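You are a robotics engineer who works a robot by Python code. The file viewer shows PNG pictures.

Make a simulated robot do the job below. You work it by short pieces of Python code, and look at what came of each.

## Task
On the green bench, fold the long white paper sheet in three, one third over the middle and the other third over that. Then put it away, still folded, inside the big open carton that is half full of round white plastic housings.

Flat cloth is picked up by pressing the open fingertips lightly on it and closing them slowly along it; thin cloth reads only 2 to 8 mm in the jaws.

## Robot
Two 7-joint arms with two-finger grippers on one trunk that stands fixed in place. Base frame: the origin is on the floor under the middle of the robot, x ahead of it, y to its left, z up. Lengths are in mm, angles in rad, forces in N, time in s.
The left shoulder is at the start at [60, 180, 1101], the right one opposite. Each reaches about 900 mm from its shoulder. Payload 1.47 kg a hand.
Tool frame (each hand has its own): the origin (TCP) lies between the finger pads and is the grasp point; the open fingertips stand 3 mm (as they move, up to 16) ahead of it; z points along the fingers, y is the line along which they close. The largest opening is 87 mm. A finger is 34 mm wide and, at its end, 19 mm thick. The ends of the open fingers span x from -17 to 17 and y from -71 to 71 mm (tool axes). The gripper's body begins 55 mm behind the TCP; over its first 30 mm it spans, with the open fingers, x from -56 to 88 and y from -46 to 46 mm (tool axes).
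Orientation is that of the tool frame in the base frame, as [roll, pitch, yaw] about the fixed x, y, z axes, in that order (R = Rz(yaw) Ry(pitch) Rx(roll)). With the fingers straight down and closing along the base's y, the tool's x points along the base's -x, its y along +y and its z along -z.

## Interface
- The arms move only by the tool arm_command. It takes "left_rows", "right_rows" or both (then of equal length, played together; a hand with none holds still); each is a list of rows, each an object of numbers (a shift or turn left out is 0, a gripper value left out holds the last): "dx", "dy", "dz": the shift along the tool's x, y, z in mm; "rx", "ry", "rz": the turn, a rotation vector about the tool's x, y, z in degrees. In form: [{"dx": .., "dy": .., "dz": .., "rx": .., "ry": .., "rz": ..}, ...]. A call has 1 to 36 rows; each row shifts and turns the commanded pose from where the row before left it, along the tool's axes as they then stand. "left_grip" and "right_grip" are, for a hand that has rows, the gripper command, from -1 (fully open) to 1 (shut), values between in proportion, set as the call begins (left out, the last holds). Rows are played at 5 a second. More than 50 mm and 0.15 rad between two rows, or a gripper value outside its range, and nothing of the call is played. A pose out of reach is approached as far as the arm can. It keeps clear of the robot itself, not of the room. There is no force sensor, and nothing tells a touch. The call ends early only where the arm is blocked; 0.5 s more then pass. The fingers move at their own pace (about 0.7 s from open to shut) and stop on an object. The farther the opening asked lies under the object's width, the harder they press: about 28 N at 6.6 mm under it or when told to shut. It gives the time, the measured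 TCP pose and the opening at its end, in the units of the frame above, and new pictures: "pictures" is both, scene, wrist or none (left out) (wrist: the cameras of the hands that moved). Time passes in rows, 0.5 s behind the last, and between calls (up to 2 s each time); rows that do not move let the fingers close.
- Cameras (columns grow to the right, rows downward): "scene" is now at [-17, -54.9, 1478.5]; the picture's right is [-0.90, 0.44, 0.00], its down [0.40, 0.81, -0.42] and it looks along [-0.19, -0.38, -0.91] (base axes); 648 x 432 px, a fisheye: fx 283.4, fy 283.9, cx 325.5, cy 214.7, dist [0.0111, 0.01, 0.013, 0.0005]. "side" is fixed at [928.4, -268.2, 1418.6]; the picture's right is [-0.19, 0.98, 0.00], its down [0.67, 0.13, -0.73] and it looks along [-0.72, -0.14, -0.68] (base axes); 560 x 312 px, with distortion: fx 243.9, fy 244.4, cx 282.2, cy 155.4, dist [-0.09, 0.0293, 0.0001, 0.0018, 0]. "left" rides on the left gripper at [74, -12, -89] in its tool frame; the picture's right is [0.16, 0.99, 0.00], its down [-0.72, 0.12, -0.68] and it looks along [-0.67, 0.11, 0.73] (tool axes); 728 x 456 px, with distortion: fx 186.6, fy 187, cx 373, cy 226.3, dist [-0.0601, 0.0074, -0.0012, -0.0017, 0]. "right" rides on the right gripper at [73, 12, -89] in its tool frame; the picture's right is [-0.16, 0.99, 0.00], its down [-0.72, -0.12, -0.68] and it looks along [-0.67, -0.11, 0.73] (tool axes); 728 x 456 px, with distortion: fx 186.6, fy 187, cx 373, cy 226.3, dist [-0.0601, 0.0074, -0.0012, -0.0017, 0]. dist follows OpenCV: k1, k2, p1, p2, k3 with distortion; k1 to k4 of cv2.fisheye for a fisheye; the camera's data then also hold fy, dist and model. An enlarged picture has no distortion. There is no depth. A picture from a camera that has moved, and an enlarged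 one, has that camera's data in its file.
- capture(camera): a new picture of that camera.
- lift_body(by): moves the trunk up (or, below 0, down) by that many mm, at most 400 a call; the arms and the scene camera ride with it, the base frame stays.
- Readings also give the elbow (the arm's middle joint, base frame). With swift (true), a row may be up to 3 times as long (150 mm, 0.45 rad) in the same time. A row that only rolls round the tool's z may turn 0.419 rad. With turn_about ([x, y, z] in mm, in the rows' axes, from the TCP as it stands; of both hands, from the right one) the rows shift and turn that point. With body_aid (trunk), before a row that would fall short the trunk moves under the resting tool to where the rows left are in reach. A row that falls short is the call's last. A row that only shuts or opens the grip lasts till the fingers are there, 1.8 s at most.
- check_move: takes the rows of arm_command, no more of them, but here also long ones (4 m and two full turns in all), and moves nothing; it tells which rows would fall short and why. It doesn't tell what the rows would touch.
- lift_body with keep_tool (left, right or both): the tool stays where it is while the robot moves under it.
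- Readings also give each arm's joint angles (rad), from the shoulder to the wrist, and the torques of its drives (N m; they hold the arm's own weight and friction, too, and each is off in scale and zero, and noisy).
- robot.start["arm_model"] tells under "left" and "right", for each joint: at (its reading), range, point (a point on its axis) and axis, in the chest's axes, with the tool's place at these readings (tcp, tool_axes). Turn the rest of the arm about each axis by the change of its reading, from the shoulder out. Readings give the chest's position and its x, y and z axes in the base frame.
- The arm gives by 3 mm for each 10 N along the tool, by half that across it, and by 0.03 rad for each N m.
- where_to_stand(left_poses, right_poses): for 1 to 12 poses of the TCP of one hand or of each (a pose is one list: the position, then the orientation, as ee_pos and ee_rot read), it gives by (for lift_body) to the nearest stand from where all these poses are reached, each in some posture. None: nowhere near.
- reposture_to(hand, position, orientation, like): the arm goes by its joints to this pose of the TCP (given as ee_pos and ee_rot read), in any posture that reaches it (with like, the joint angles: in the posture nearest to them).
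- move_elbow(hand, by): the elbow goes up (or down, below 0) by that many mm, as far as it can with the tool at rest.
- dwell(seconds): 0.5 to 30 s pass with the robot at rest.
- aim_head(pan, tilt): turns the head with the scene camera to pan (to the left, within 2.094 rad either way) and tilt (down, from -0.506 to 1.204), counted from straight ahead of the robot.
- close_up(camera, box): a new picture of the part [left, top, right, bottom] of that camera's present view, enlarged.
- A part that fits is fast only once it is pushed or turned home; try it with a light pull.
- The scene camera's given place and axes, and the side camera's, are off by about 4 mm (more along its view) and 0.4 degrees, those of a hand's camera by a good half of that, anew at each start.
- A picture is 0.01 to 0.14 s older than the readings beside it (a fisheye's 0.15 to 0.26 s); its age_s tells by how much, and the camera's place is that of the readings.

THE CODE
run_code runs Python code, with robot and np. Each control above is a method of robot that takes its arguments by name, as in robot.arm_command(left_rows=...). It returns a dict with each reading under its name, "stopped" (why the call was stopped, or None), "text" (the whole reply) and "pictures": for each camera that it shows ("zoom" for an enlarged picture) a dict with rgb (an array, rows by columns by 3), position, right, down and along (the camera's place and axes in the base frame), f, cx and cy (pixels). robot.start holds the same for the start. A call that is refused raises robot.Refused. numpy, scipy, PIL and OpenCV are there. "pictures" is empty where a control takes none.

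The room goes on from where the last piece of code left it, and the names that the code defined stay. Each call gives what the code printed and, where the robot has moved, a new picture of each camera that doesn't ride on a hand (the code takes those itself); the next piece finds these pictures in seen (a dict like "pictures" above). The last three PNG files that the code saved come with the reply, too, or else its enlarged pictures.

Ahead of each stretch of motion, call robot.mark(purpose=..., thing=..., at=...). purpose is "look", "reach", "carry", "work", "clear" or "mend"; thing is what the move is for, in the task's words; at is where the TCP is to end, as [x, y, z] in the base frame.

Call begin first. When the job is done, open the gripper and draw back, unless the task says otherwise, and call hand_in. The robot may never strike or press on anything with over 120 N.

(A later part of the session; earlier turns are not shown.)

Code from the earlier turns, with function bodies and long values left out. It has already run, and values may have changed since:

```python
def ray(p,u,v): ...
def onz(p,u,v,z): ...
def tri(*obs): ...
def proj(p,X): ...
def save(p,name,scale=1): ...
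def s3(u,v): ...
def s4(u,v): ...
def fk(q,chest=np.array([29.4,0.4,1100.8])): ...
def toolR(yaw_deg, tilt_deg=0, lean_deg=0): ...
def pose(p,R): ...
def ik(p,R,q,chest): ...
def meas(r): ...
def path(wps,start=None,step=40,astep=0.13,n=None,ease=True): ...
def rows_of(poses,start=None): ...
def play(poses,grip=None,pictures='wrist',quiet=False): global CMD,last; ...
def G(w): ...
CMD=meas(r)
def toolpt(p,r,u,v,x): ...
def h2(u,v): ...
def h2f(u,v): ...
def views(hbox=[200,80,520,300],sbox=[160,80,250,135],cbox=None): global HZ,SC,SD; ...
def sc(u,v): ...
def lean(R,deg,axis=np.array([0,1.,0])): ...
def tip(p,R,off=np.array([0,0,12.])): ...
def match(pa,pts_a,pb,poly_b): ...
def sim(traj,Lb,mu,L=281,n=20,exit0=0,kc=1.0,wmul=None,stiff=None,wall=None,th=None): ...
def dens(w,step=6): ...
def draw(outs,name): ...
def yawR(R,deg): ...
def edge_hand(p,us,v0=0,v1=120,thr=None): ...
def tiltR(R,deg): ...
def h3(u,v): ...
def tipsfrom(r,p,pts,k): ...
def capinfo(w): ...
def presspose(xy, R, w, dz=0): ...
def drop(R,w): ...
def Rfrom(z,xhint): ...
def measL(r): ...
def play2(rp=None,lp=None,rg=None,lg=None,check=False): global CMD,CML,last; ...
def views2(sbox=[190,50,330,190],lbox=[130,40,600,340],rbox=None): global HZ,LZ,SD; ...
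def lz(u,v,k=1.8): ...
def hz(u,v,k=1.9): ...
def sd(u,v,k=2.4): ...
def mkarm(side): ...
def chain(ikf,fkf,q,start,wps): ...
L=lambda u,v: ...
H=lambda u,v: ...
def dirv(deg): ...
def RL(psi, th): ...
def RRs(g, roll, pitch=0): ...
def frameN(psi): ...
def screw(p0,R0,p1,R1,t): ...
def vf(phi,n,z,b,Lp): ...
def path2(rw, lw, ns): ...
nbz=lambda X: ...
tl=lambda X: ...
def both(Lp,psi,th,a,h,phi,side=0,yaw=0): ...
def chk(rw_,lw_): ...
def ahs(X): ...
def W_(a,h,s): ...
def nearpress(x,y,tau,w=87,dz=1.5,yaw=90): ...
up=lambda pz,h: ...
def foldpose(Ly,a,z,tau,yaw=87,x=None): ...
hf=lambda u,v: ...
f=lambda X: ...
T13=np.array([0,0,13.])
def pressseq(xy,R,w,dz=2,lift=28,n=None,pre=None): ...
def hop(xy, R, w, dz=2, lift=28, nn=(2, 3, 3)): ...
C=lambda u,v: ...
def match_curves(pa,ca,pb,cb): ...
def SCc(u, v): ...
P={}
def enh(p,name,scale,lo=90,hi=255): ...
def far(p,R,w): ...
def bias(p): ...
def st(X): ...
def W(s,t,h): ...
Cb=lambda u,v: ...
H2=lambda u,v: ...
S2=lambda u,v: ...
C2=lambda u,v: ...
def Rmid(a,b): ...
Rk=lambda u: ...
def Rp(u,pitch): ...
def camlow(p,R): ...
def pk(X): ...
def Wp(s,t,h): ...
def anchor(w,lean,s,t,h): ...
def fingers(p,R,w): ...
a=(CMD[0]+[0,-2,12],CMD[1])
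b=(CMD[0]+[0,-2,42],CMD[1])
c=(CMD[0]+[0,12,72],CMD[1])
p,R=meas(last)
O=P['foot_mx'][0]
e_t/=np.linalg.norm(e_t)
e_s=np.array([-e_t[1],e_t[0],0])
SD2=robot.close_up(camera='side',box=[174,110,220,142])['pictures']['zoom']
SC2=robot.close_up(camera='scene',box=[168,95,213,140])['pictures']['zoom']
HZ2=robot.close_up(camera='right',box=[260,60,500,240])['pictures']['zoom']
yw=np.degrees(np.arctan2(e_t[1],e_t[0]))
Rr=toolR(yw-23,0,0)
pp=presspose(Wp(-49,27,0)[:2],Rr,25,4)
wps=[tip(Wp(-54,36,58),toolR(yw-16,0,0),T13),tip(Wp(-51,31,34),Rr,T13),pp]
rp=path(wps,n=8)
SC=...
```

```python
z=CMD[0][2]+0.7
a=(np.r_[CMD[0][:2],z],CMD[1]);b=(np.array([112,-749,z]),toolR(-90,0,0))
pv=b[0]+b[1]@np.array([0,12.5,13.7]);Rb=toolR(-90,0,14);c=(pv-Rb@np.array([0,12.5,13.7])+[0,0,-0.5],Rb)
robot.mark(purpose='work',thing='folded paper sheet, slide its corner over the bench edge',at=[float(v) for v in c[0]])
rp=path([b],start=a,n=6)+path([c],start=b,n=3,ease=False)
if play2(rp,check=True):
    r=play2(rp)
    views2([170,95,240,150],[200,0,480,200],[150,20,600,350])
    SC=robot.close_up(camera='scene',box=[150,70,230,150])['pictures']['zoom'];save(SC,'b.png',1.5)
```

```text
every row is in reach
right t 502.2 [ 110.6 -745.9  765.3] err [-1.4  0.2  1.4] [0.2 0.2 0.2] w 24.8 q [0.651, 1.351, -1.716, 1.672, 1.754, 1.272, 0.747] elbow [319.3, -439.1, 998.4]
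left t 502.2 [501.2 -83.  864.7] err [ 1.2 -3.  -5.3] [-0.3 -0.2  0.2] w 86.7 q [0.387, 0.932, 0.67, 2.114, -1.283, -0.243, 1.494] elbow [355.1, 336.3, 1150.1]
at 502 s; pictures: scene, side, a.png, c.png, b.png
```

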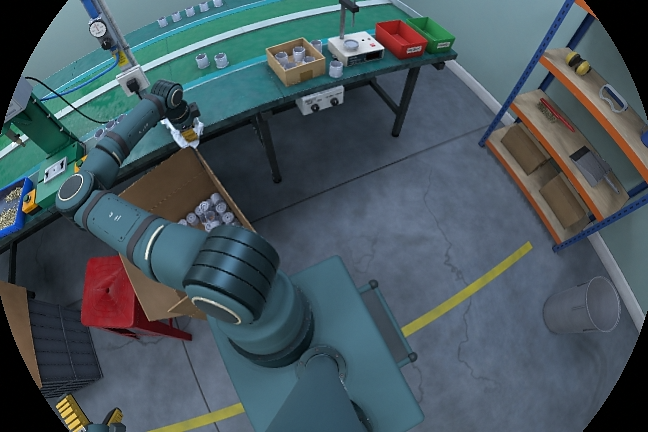

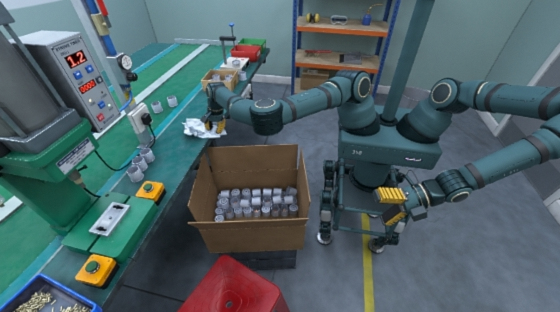

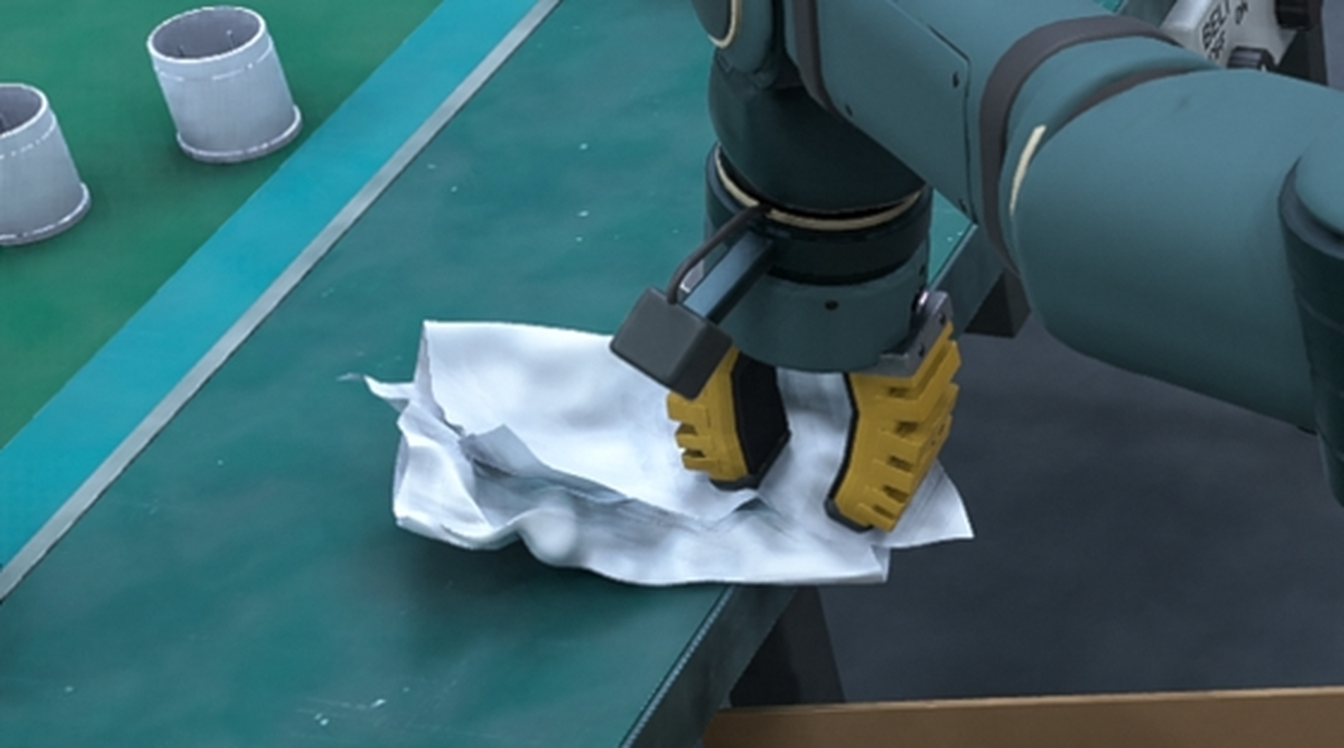

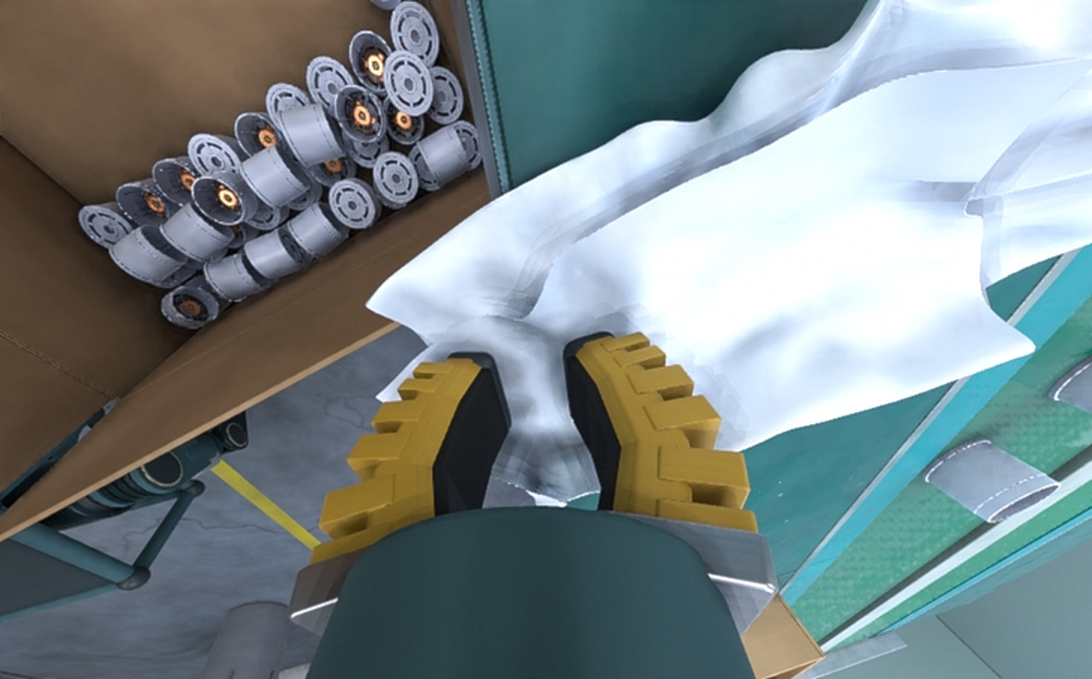

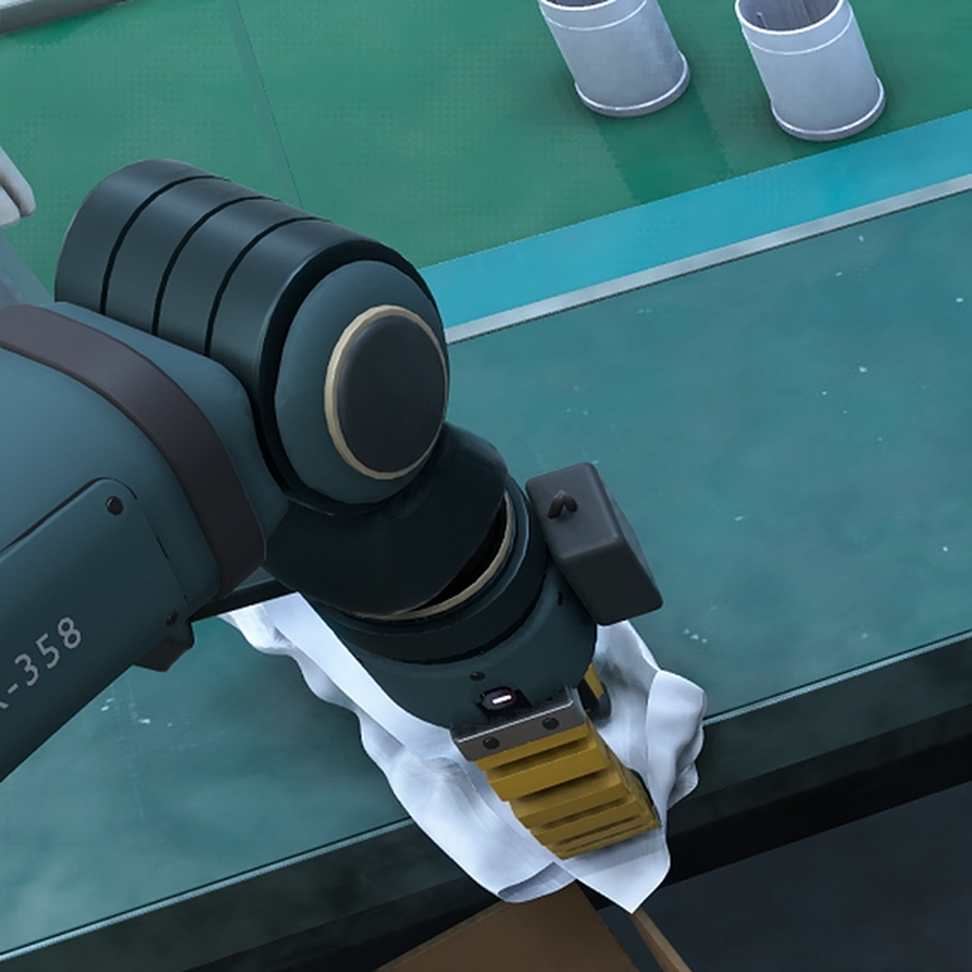

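```python
Rq=toolR(-90,0,0)
wps=[(np.array([112,-751,785.]),toolR(-90,0,2)),(np.array([122,-770,818.]),toolR(-80,0,0)),(np.array([150,-812,832.]),toolR(-55,0,0))]
robot.mark(purpose='work',thing='folded paper sheet, press the far corner flat',at=[float(v) for v in wps[-1][0]])
rp=path(wps,n=8)
print([round(np.linalg.norm([r_['rx'],r_['ry'],r_['rz']]),1) for r_ in rows_of(rp)])
if play2(rp,check=True):
    r=play2(rp)
    views2([170,100,240,155],[200,0,480,200],[150,20,600,350])
    SC=robot.close_up(camera='scene',box=[150,75,230,155])['pictures']['zoom'];save(SC,'b.png',1.5)
```

```text
[np.float64(3.4), np.float64(6.7), np.float64(5.5), np.float64(6.7), np.float64(6.7), np.float64(6.7), np.float64(6.7), np.float64(3.4)]
every row is in reach
right t 504.3 [ 146.3 -813.4  832.2] err [-3.7 -1.4  0.2] [ 0.3 -0.1  0.2] w 26.1 q [0.874, 1.21, -1.724, 1.068, 1.461, 1.555, 0.539] elbow [247.9, -493.0, 1024.4]
left t 504.3 [501.2 -83.1 864.6] err [ 1.2 -3.1 -5.4] [-0.3 -0.2  0.2] w 86.7 q [0.391, 0.929, 0.677, 2.114, -1.286, -0.239, 1.501] elbow [355.3, 339.2, 1146.9]
at 504 s; pictures: scene, side, a.png, c.png, b.png
```

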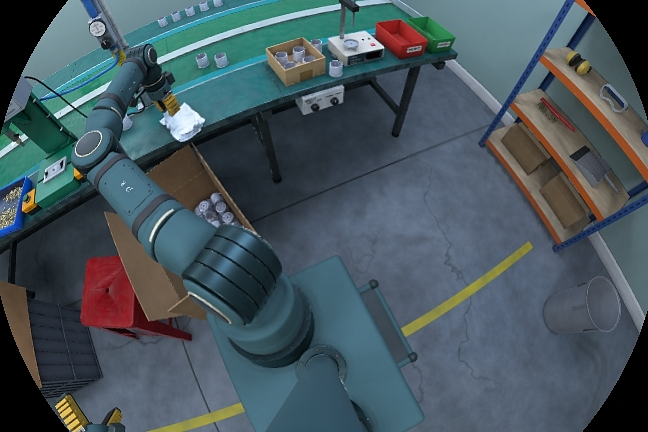

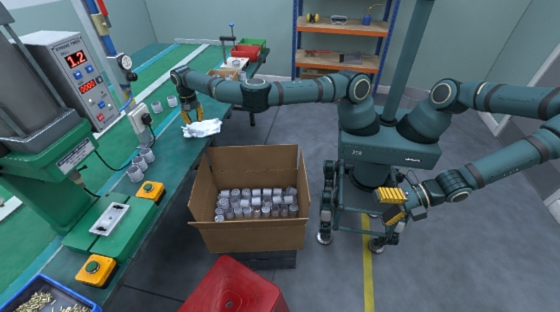

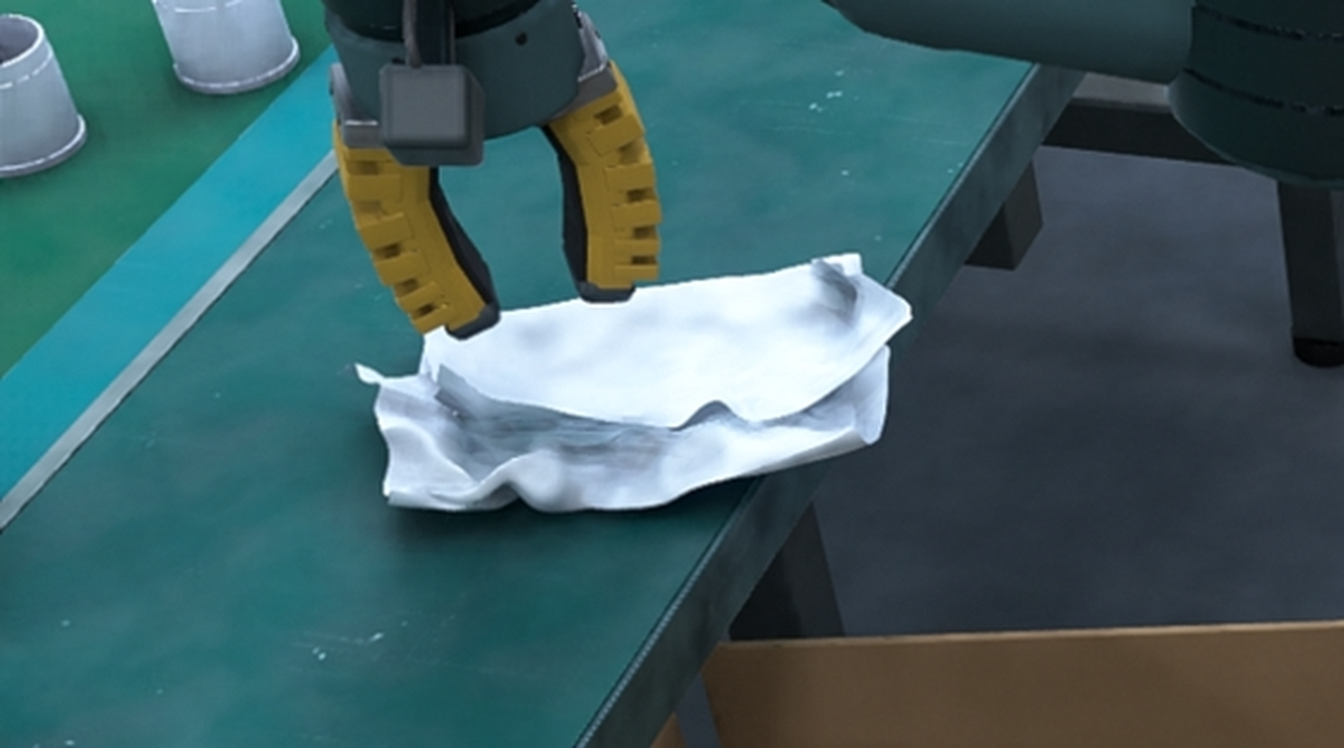

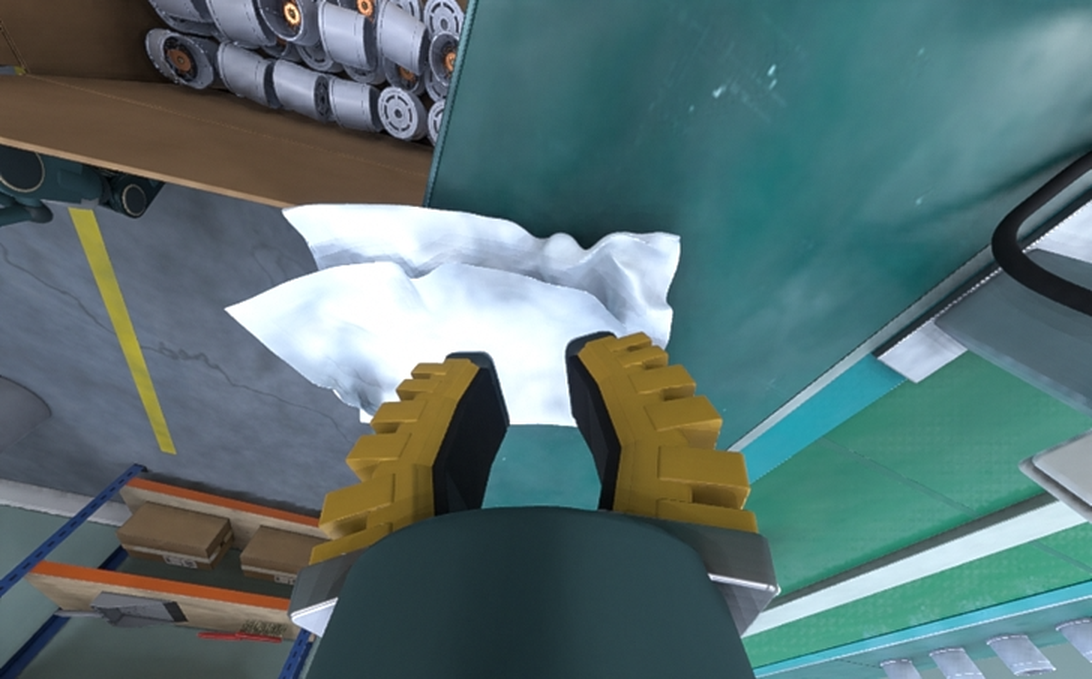

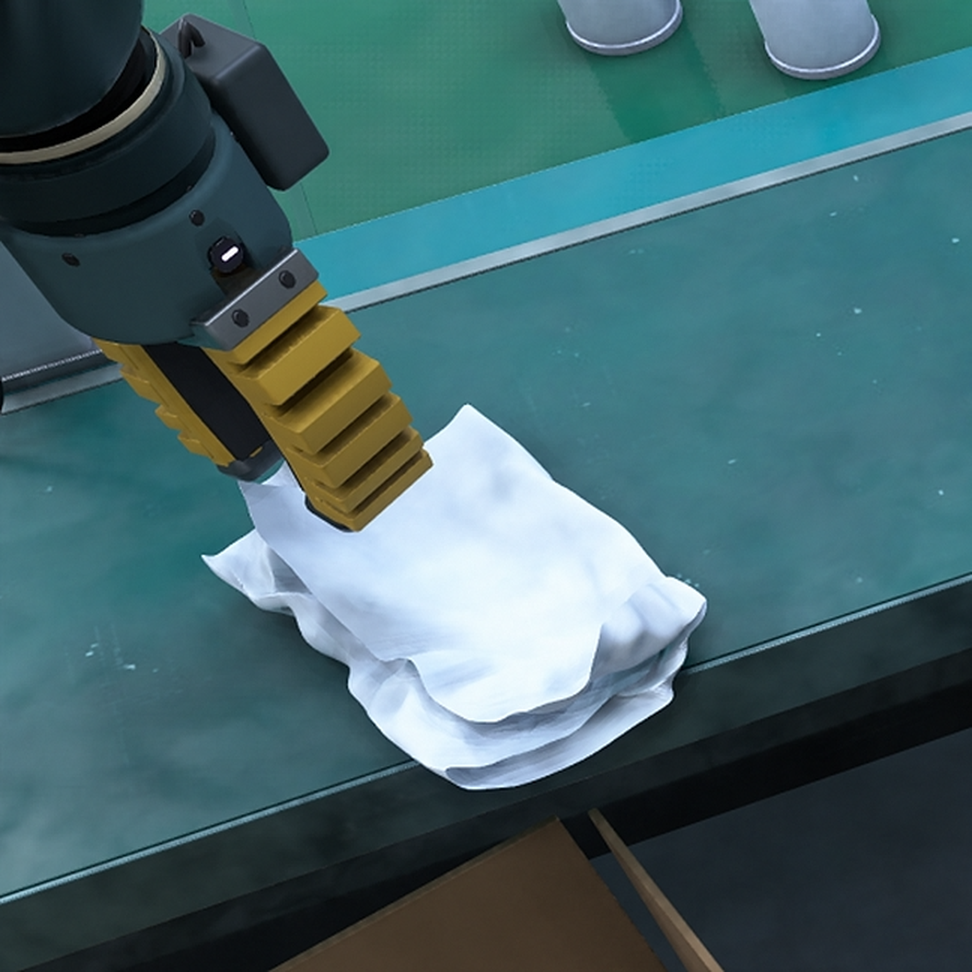

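```python
SCb=bias(SC);p,R=meas(last)
for nm,obs in dict(foot_px=(sd(388,502),Cb(202,557),H(679,237)),foot_mx=(sd(870,443),Cb(470,788),H(283,211)),A2=(sd(440,364),Cb(237,481)),A1=(sd(910,315),Cb(497,722),H(225,309)),K1=(sd(673,429),H(450,263)),K2=(sd(716,401),H(395,263)),hm=(sd(859,254),Cb(706,603),H(361,421)),blister=(sd(545,460),H(562,243))).items():
    P[nm]=tri(*obs);print(nm,P[nm])
O=P['foot_mx'][0];e_t=P['foot_px'][0]-O;e_t[2]=0;e_t/=np.linalg.norm(e_t);e_s=np.array([-e_t[1],e_t[0],0]);print(e_s,e_t)
for nm in('foot_px','foot_mx','A2','A1','K1','K2','hm','blister'):print(nm,pk(P[nm][0]))
print('kink',pk(onz(*Cb(468,404),765)),'tips',pk(p+R@T13))
for X,e in match_curves(H,[(450,263),(490,269),(530,278),(560,287),(590,293),(610,313)],sd,[(440,364),(470,385),(510,398),(560,410),(620,420),(673,429)]): print('end edge',pk(X),e)
```

```text
foot_px (array([ 205.8, -844.4,  775.4]), [4.2, 3.6, 0.8])
foot_mx (array([ 146. , -705.2,  772.4]), [2.9, 2.7, 0.6])
A2 (array([ 176.9, -829.8,  809.7]), [2.7, 2.7])
A1 (array([ 119.5, -697.9,  803.5]), [4.0, 4.6, 5.0])
K1 (array([ 155.7, -767.5,  773.8]), [0.9, 0.9])
K2 (array([ 152. , -750.5,  785.7]), [0.2, 0.2])
hm (array([  53.1, -745.7,  778.3]), [2.8, 1.8, 1.5])
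blister (array([ 181.6, -802.6,  775.2]), [3.4, 3.4])
[0.91880327 0.39471577 0.        ] [ 0.39471577 -0.91880327  0.        ]
foot_px (0, 152, 25)
foot_mx (0, 0, 22)
A2 (-21, 127, 59)
A1 (-21, -17, 53)
K1 (-16, 61, 23)
K2 (-12, 44, 35)
hm (-101, 1, 28)
blister (-6, 104, 25)
kink (-111, 163, 14) tips (-42, 99, 69)
end edge (-14, 62, 26) [0.0, 0.0]
end edge (-13, 79, 33) [0.1, 0.1]
end edge (-14, 95, 39) [0.0, 0.0]
end edge (-15, 106, 44) [0.0, 0.0]
end edge (-14, 116, 51) [0.0, 0.0]
end edge (-19, 124, 56) [0.0, 0.0]
at 504 s; pictures: none, as the robot has not moved
```

```python
yw=np.degrees(np.arctan2(e_t[1],e_t[0]));Rr=toolR(yw+6,0,0);print(yw)
pp=presspose(Wp(-27,113,0)[:2],Rr,26,4)
wps=[tip(Wp(-31,108,48),Rr,T13),pp]
print(fingers(*pp,26),pp[0])
robot.mark(purpose='work',thing='folded paper sheet, press the far corner flat',at=[float(v) for v in pp[0]])
rp=path(wps,n=7)
if play2(rp,check=True):
    r=play2(rp)
    views2([170,100,240,155],[200,0,480,200],[150,20,600,350])
    SC=robot.close_up(camera='scene',box=[150,75,230,155])['pictures']['zoom'];save(SC,'b.png',1.5)
```

```text
-66.75175117020794
[(-30, 87, 2), (-28, 100, 3), (-26, 126, 3), (-24, 139, 2)] [ 165.79519411 -819.68209594  767.13333333]
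every row is in reach
right t 506.3 [ 163.7 -821.   769.5] err [-2.1 -1.3  2.4] [ 0.3 -0.1  0.1] w 25.2 q [0.908, 1.309, -1.688, 0.995, 1.532, 1.485, 0.7] elbow [248.5, -492.5, 989.7]
left t 506.3 [501.1 -82.6 864.6] err [ 1.1 -2.6 -5.4] [-0.3 -0.2  0.2] w 86.7 q [0.387, 0.934, 0.668, 2.112, -1.281, -0.244, 1.492] elbow [355.2, 337.8, 1149.7]
at 506 s; pictures: scene, side, a.png, c.png, b.png
```

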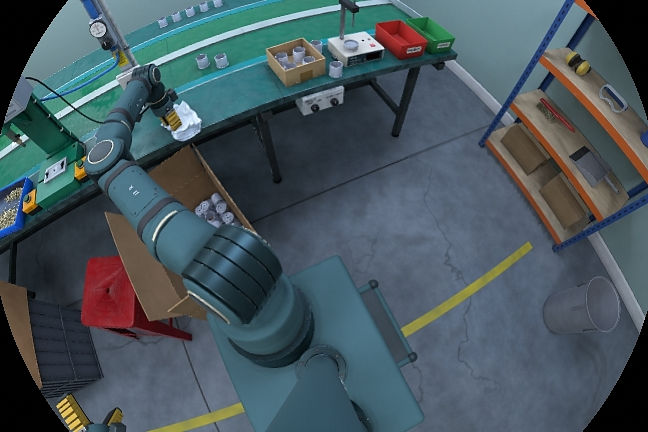

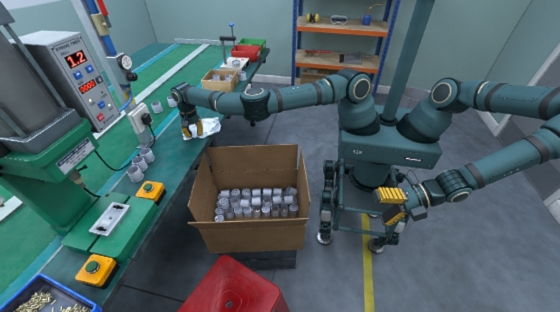

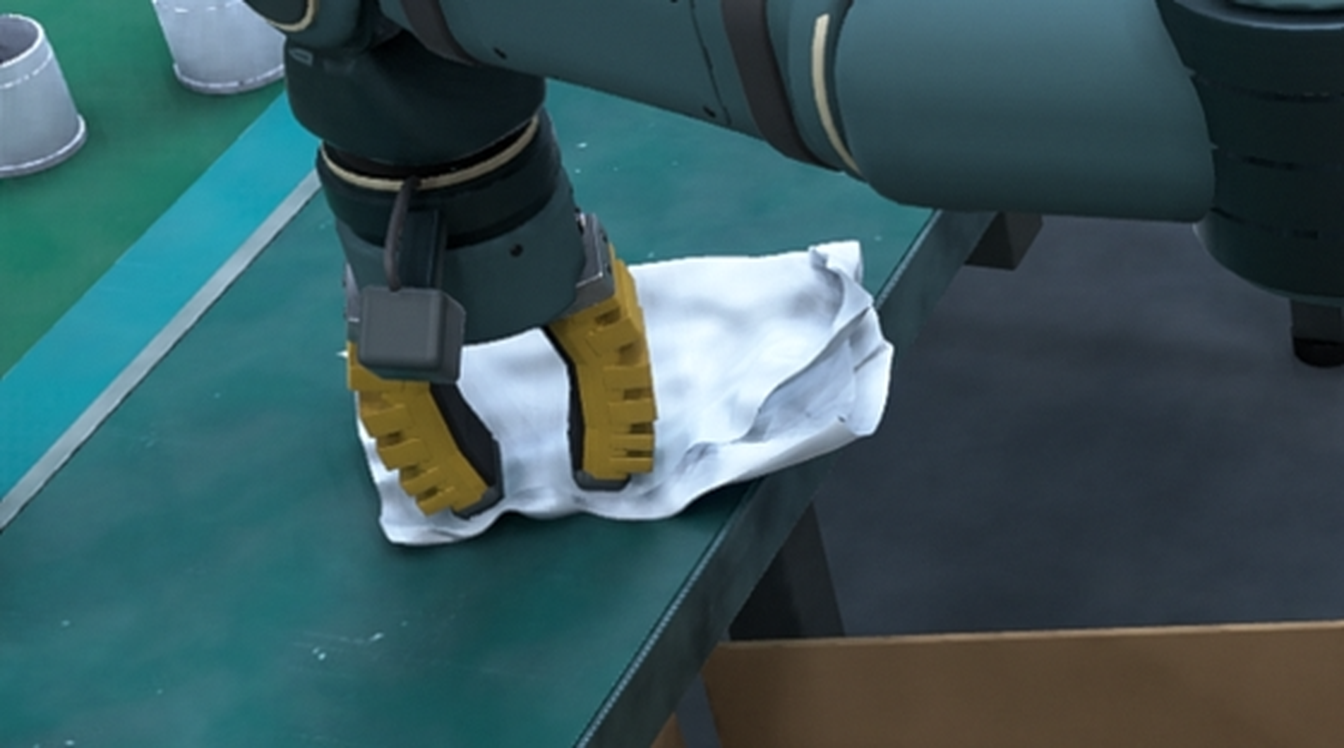

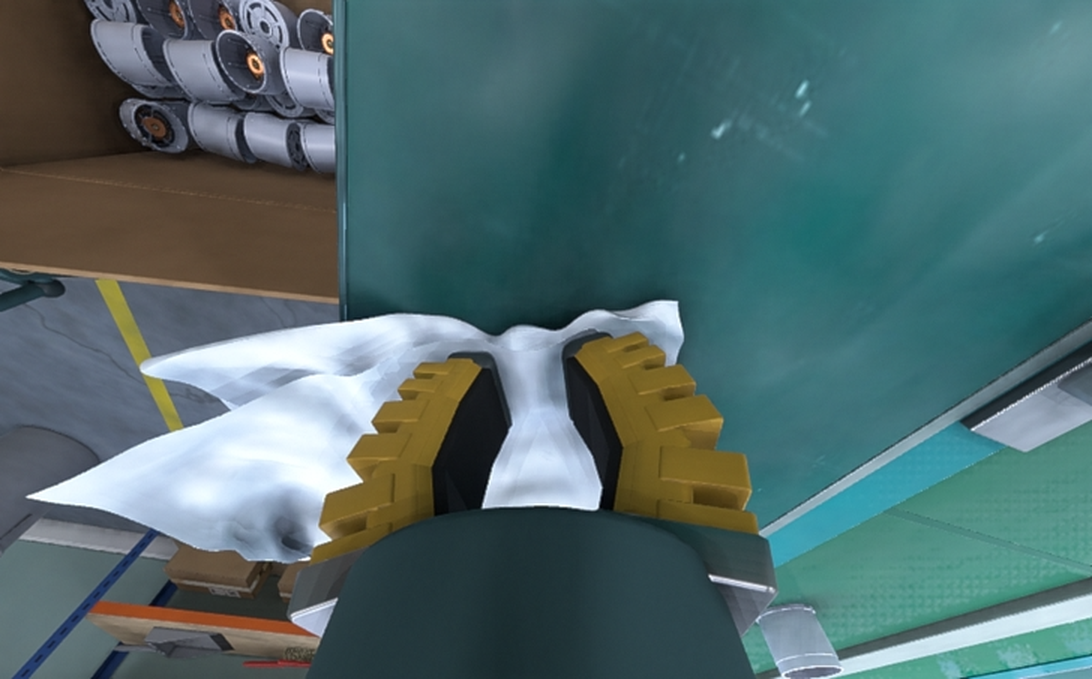

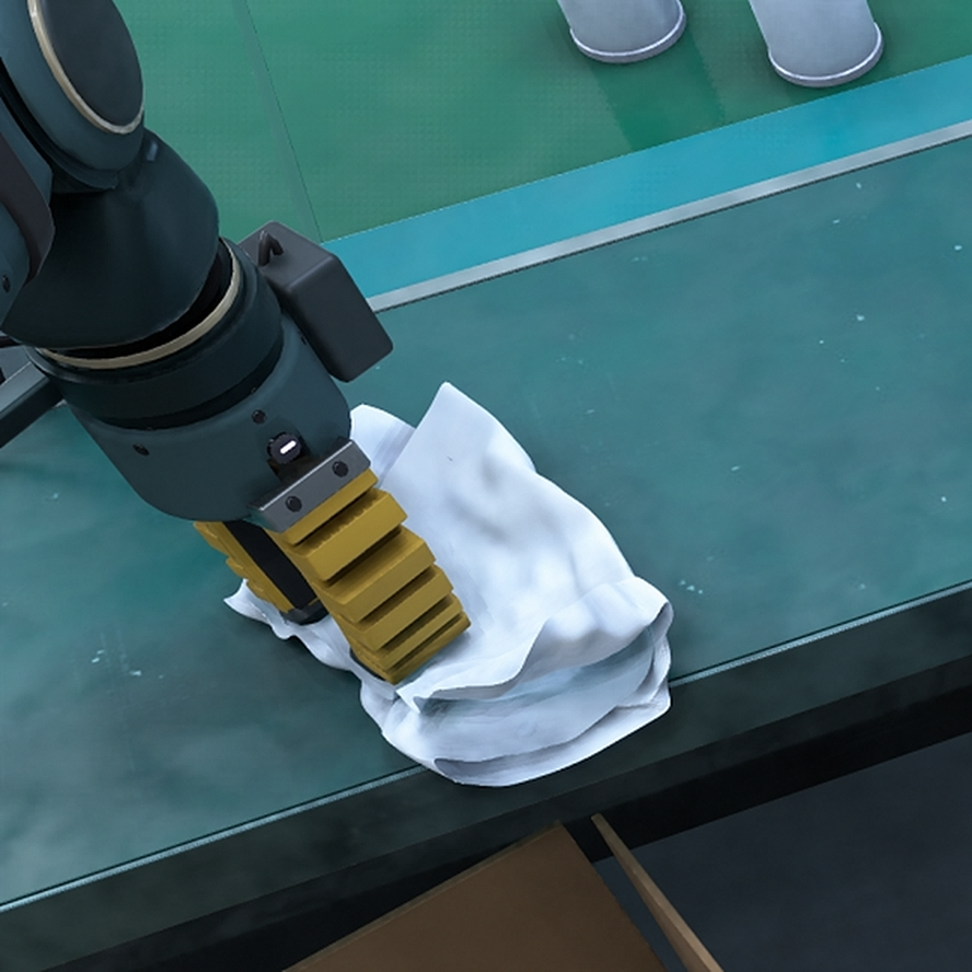

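```python
Rg=toolR(-76,0,60)
wps=[(CMD[0]+[-2,4,30],CMD[1]),(np.array([148,-785,852.]),toolR(-66,0,14)),(np.array([118,-700,862.]),toolR(-73,0,42)),tip([100,-668,820],Rg,T13)]
robot.mark(purpose='reach',thing='folded paper sheet',at=[float(v) for v in tip([118,-745,773],Rg,T13)[0]])
rp=path(wps,n=14)
print([round(np.linalg.norm([r_['rx'],r_['ry'],r_['rz']]),1) for r_ in rows_of(rp)])
for p_,R_ in rp: print((p_+R_@[0,-57,3]).round(),end=' ')
if play2(rp,check=True):
    r=play2(rp[:3]);r=play2(rp[3:],rg=G(70))
    views2([170,100,240,155],[200,0,480,200],[150,20,600,350])
    SC=robot.close_up(camera='scene',box=[150,75,230,155])['pictures']['zoom'];save(SC,'b.png',1.5)
```

```text
[np.float64(0.0), np.float64(2.2), np.float64(5.2), np.float64(5.2), np.float64(5.2), np.float64(5.2), np.float64(5.2), np.float64(5.2), np.float64(5.2), np.float64(5.2), np.float64(5.2), np.float64(5.2), np.float64(5.2), np.float64(2.6)]
[ 137. -769.  779.] [ 135. -763.  802.] [ 132. -753.  821.] [ 127. -741.  834.] [ 124. -729.  835.] [ 120. -715.  833.] [ 117. -701.  831.] [ 113. -686.  828.] [ 110. -673.  825.] [ 106. -661.  822.] [ 102. -652.  814.] [  98. -643.  801.] [  93. -635.  784.] [  91. -632.  776.] every row is in reach
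right t 507.3 [ 155.2 -803.3  830.4] err [-1.9 -0.1 -0.8] [0.3 0.2 0.3] w 24.9 q [0.77, 1.215, -1.738, 1.262, 1.541, 1.457, 0.583] elbow [277.5, -472.3, 1032.3]
left t 507.3 [501.1 -83.2 864.7] err [ 1.1 -3.2 -5.3] [-0.3 -0.2  0.2] w 86.7 q [0.391, 0.929, 0.677, 2.114, -1.286, -0.239, 1.501] elbow [356.1, 335.3, 1146.1]
right t 509.8 [  95.  -659.8  825.4] err [-2.3 -2.7 -1.1] [0.1 0.4 0.1] w 71.3 q [0.457, 1.288, -1.545, 2.386, 2.803, 1.424, -0.291] elbow [360.3, -390.4, 1031.9]
left t 509.8 [501.3 -83.  864.5] err [ 1.3 -3.  -5.5] [-0.3 -0.2  0.2] w 86.7 q [0.386, 0.937, 0.663, 2.112, -1.278, -0.25, 1.484] elbow [356.8, 332.9, 1149.5]
at 510 s; pictures: scene, side, a.png, c.png, b.png
```

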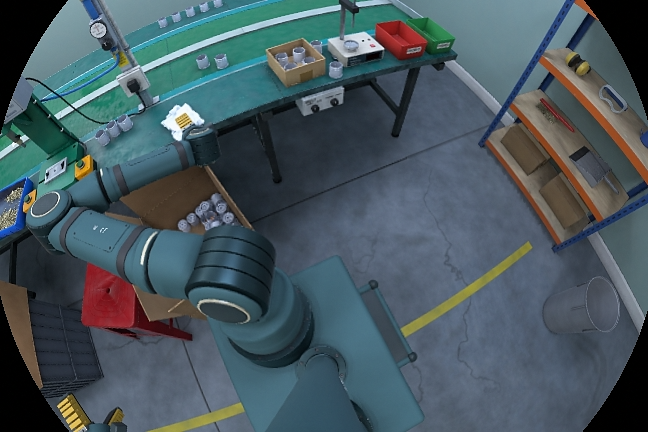

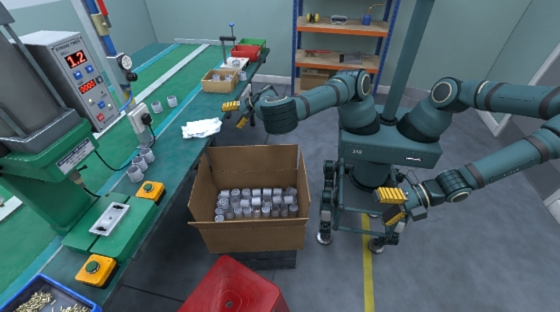

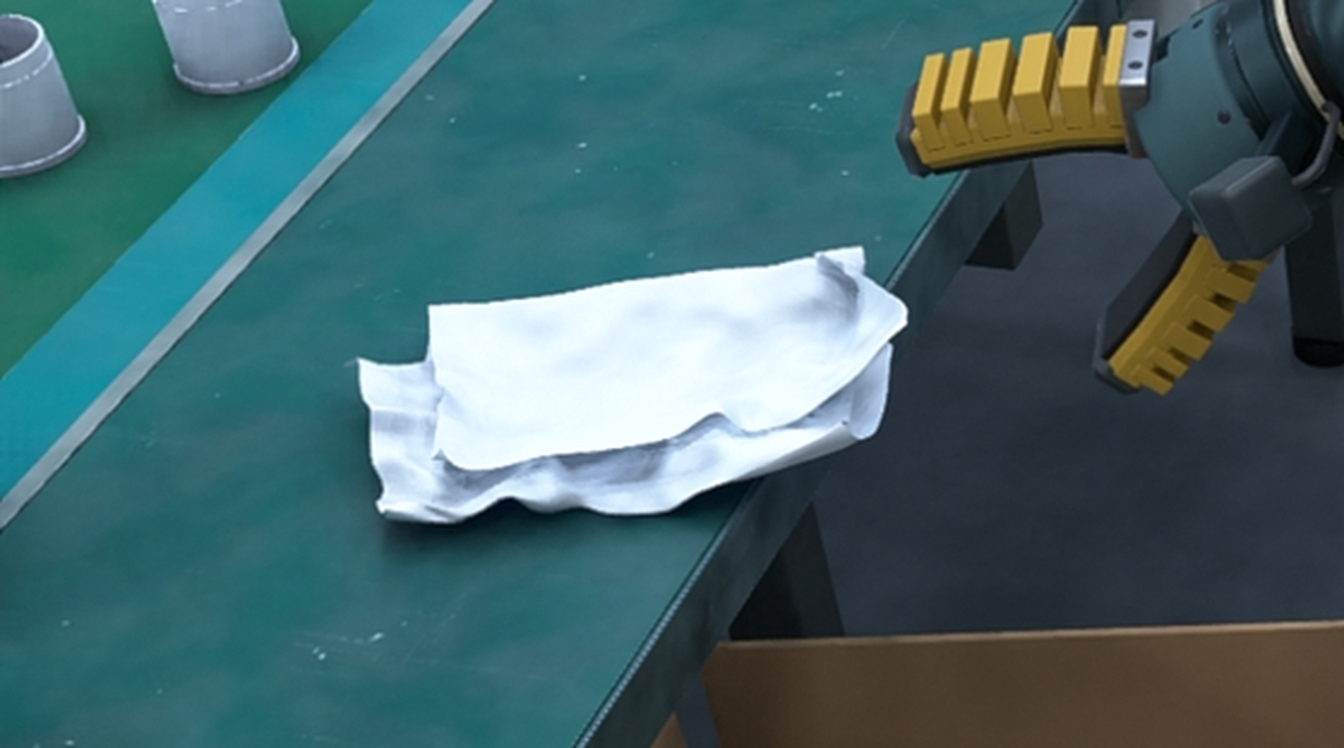

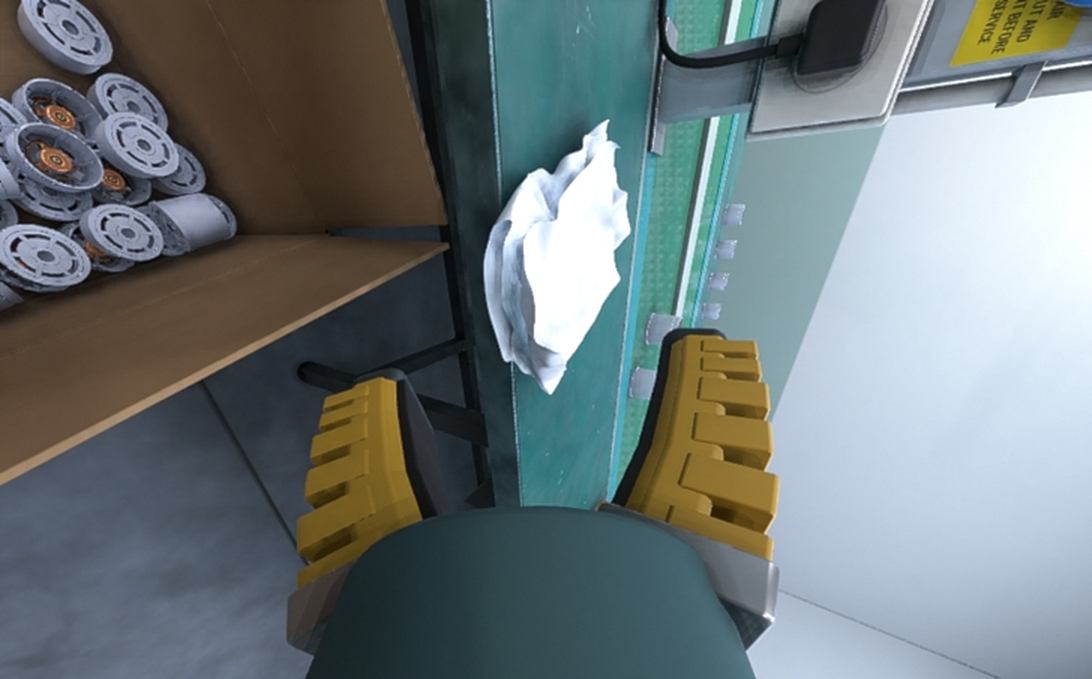

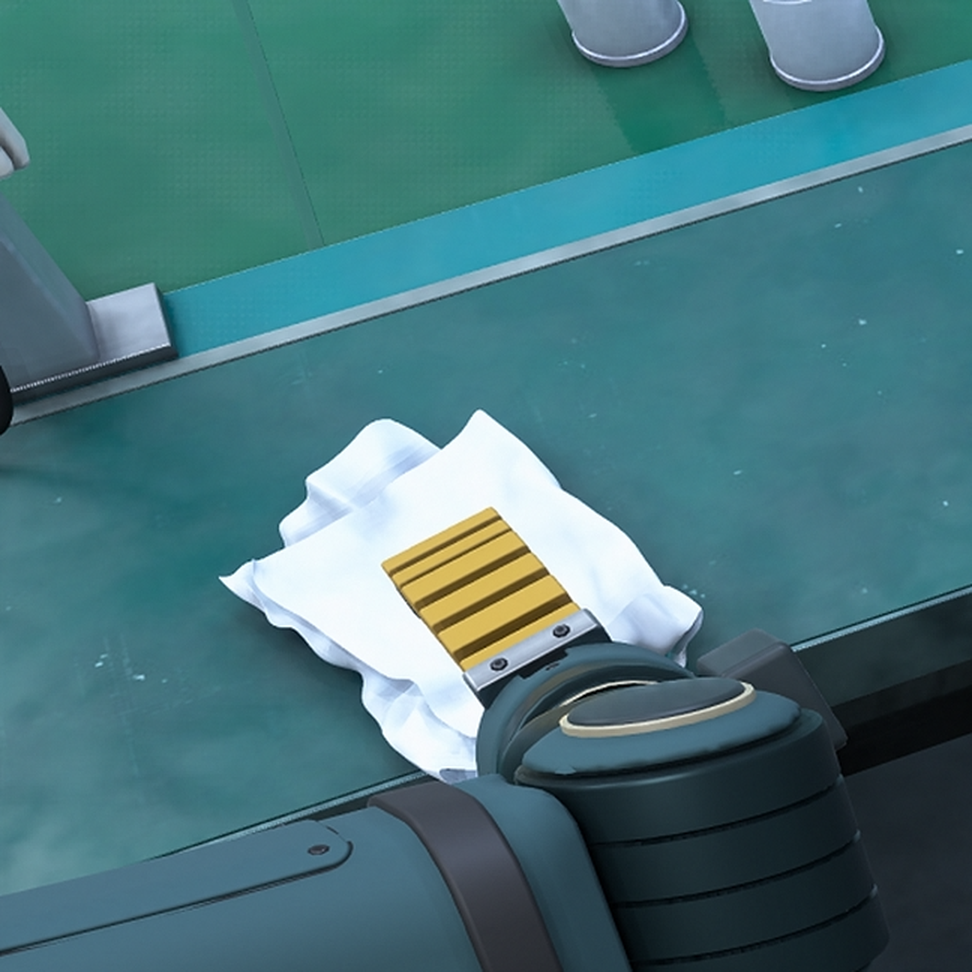

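```python
print(CMD)
print(last['text'][:1500] if isinstance(last,dict) else last)
views2([170,100,240,155],[200,0,480,200],[150,20,600,350])
```

```text
(array([  97.2763634 , -657.07609027,  826.5       ]), array([[ 9.70295726e-01,  1.20960948e-01,  2.09510507e-01],
       [ 2.41921896e-01, -4.85147863e-01, -8.40300748e-01],
       [-1.38777878e-17,  8.66025404e-01, -5.00000000e-01]]))
t: 509.8
left_ee_pos: [501.3, -83.0, 864.5]
left_ee_rot: [-2.002, 0.002, -2.876]
left_grip_width: 86.7
left_joint angles: [0.386, 0.937, 0.663, 2.112, -1.278, -0.25, 1.484]
left_joint torques: [-9.12, -16.77, 9.3, -4.39, -0.19, -1.41, -0.03]
left_elbow: [356.8, 332.9, 1149.5]
right_ee_pos: [95.0, -659.8, 825.4]
right_ee_rot: [2.098, 0.006, 0.246]
right_grip_width: 71.3
right_joint angles: [0.457, 1.288, -1.545, 2.386, 2.803, 1.424, -0.291]
right_joint torques: [-3.03, -13.77, -8.71, 0.24, 1.05, 0.22, 0.02]
right_elbow: [360.3, -390.4, 1031.9]
right joints allow a turn about the tool's z of: [4.538, -2.967]
trunk travel left (down, up): [0.0, 230.0]
chest position: [30.9, -0.1, 1003.3]
chest axes: [[1.0, 0.0, -0.0002], [0.0, 1.0, -0.0001], [0.0002, 0.0001, 1.0]]
head pan, tilt: [-2.026, 1.134]
at 510 s; pictures: a.png, b.png, c.png
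```

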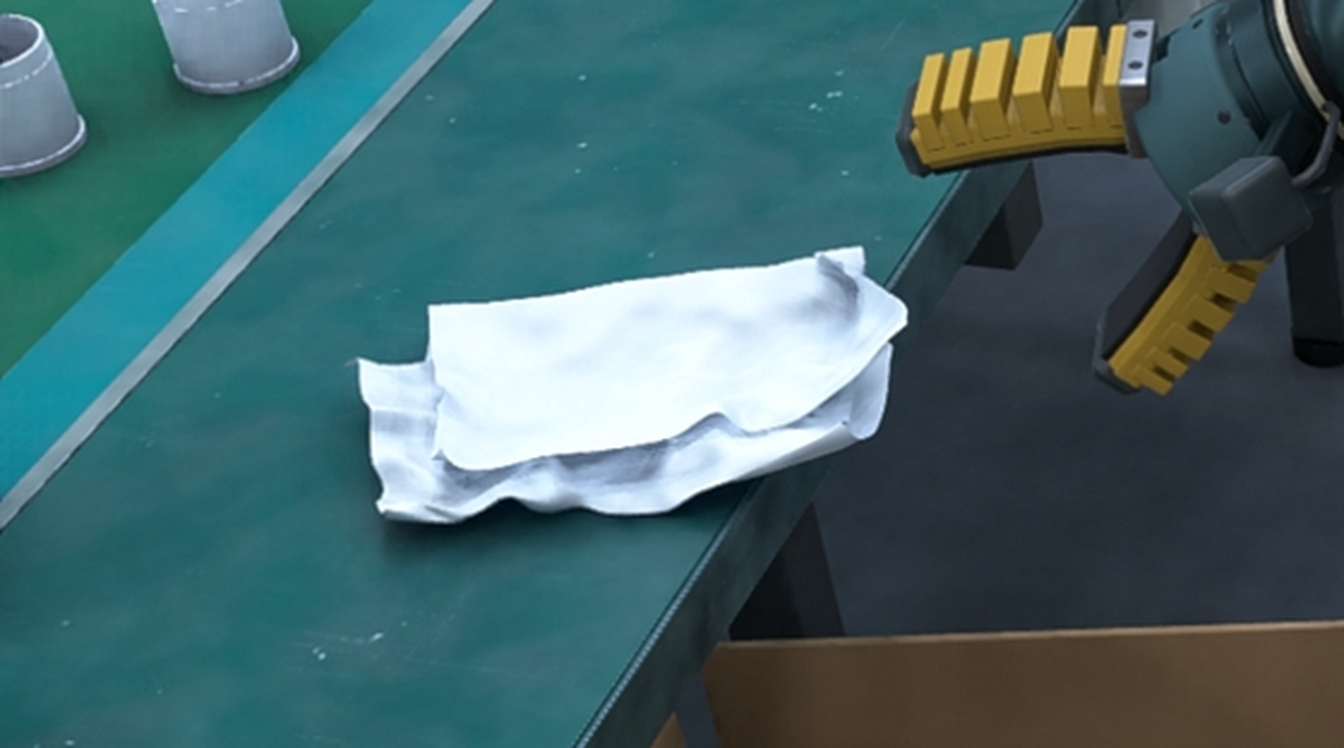

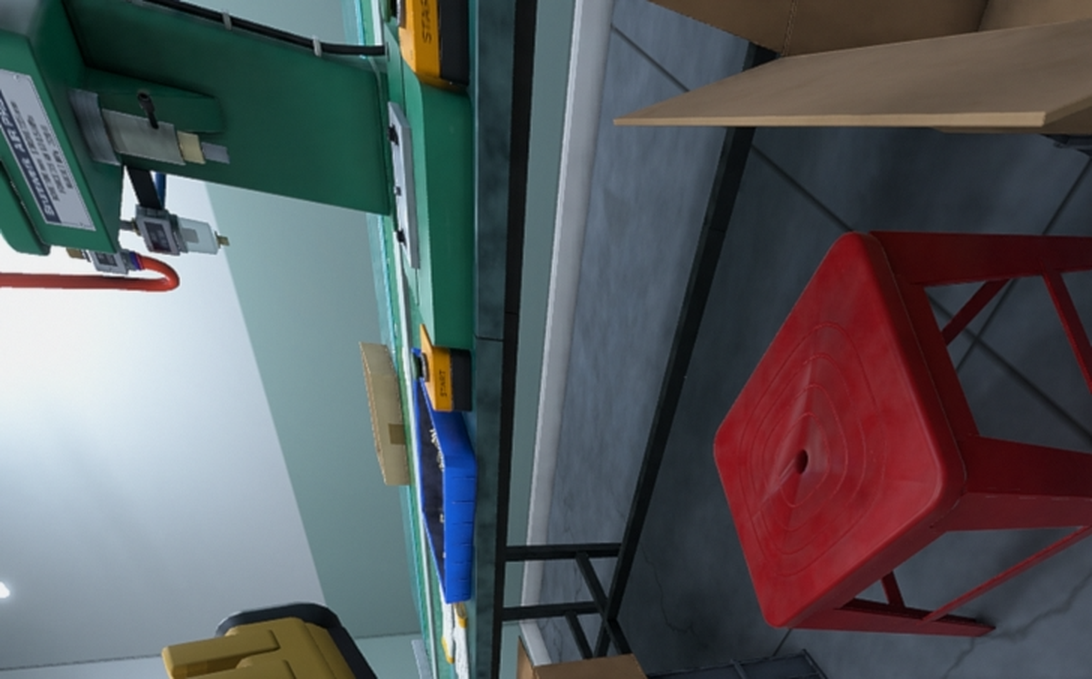

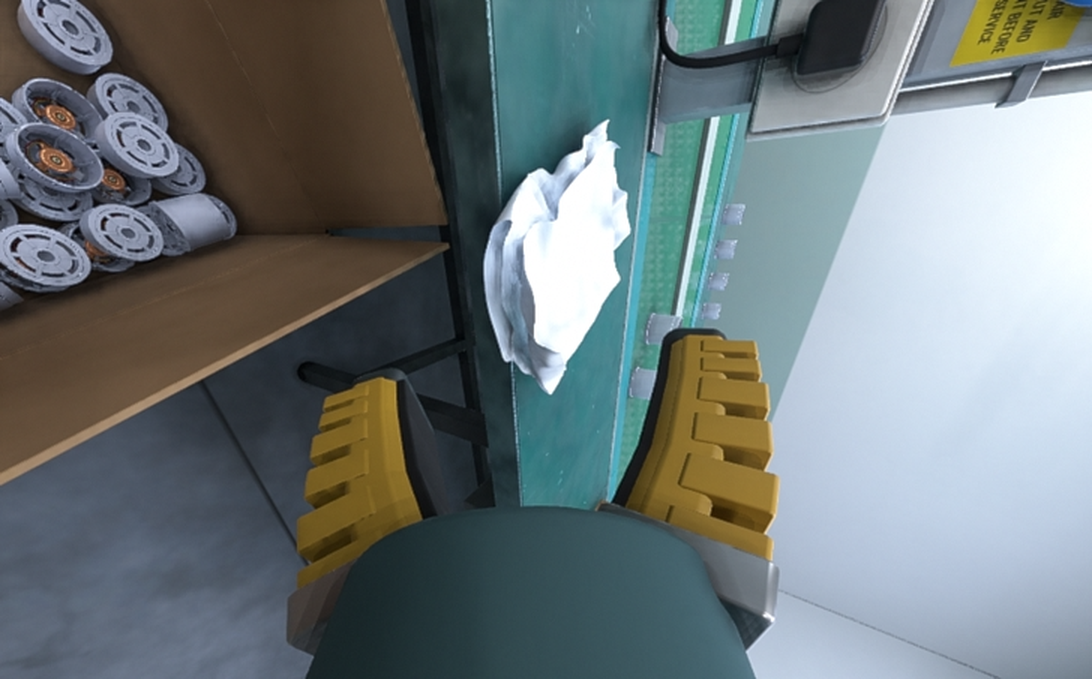

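```python
r=robot.capture(camera='scene');S0=r['pictures']['scene']
save(S0,'a.png',2) if False else None
from PIL import Image
Image.fromarray(S0['rgb']).resize((1296,864),Image.LANCZOS).save('a.png')
r=robot.capture(camera='right');H0=r['pictures']['right']
Image.fromarray(H0['rgb']).resize((1456,912),Image.LANCZOS).save('b.png')
r=robot.capture(camera='side');D0=r['pictures']['side']
Image.fromarray(D0['rgb']).resize((1400,780),Image.LANCZOS).save('c.png')
```

```text
at 510 s; pictures: a.png, b.png, c.png
```

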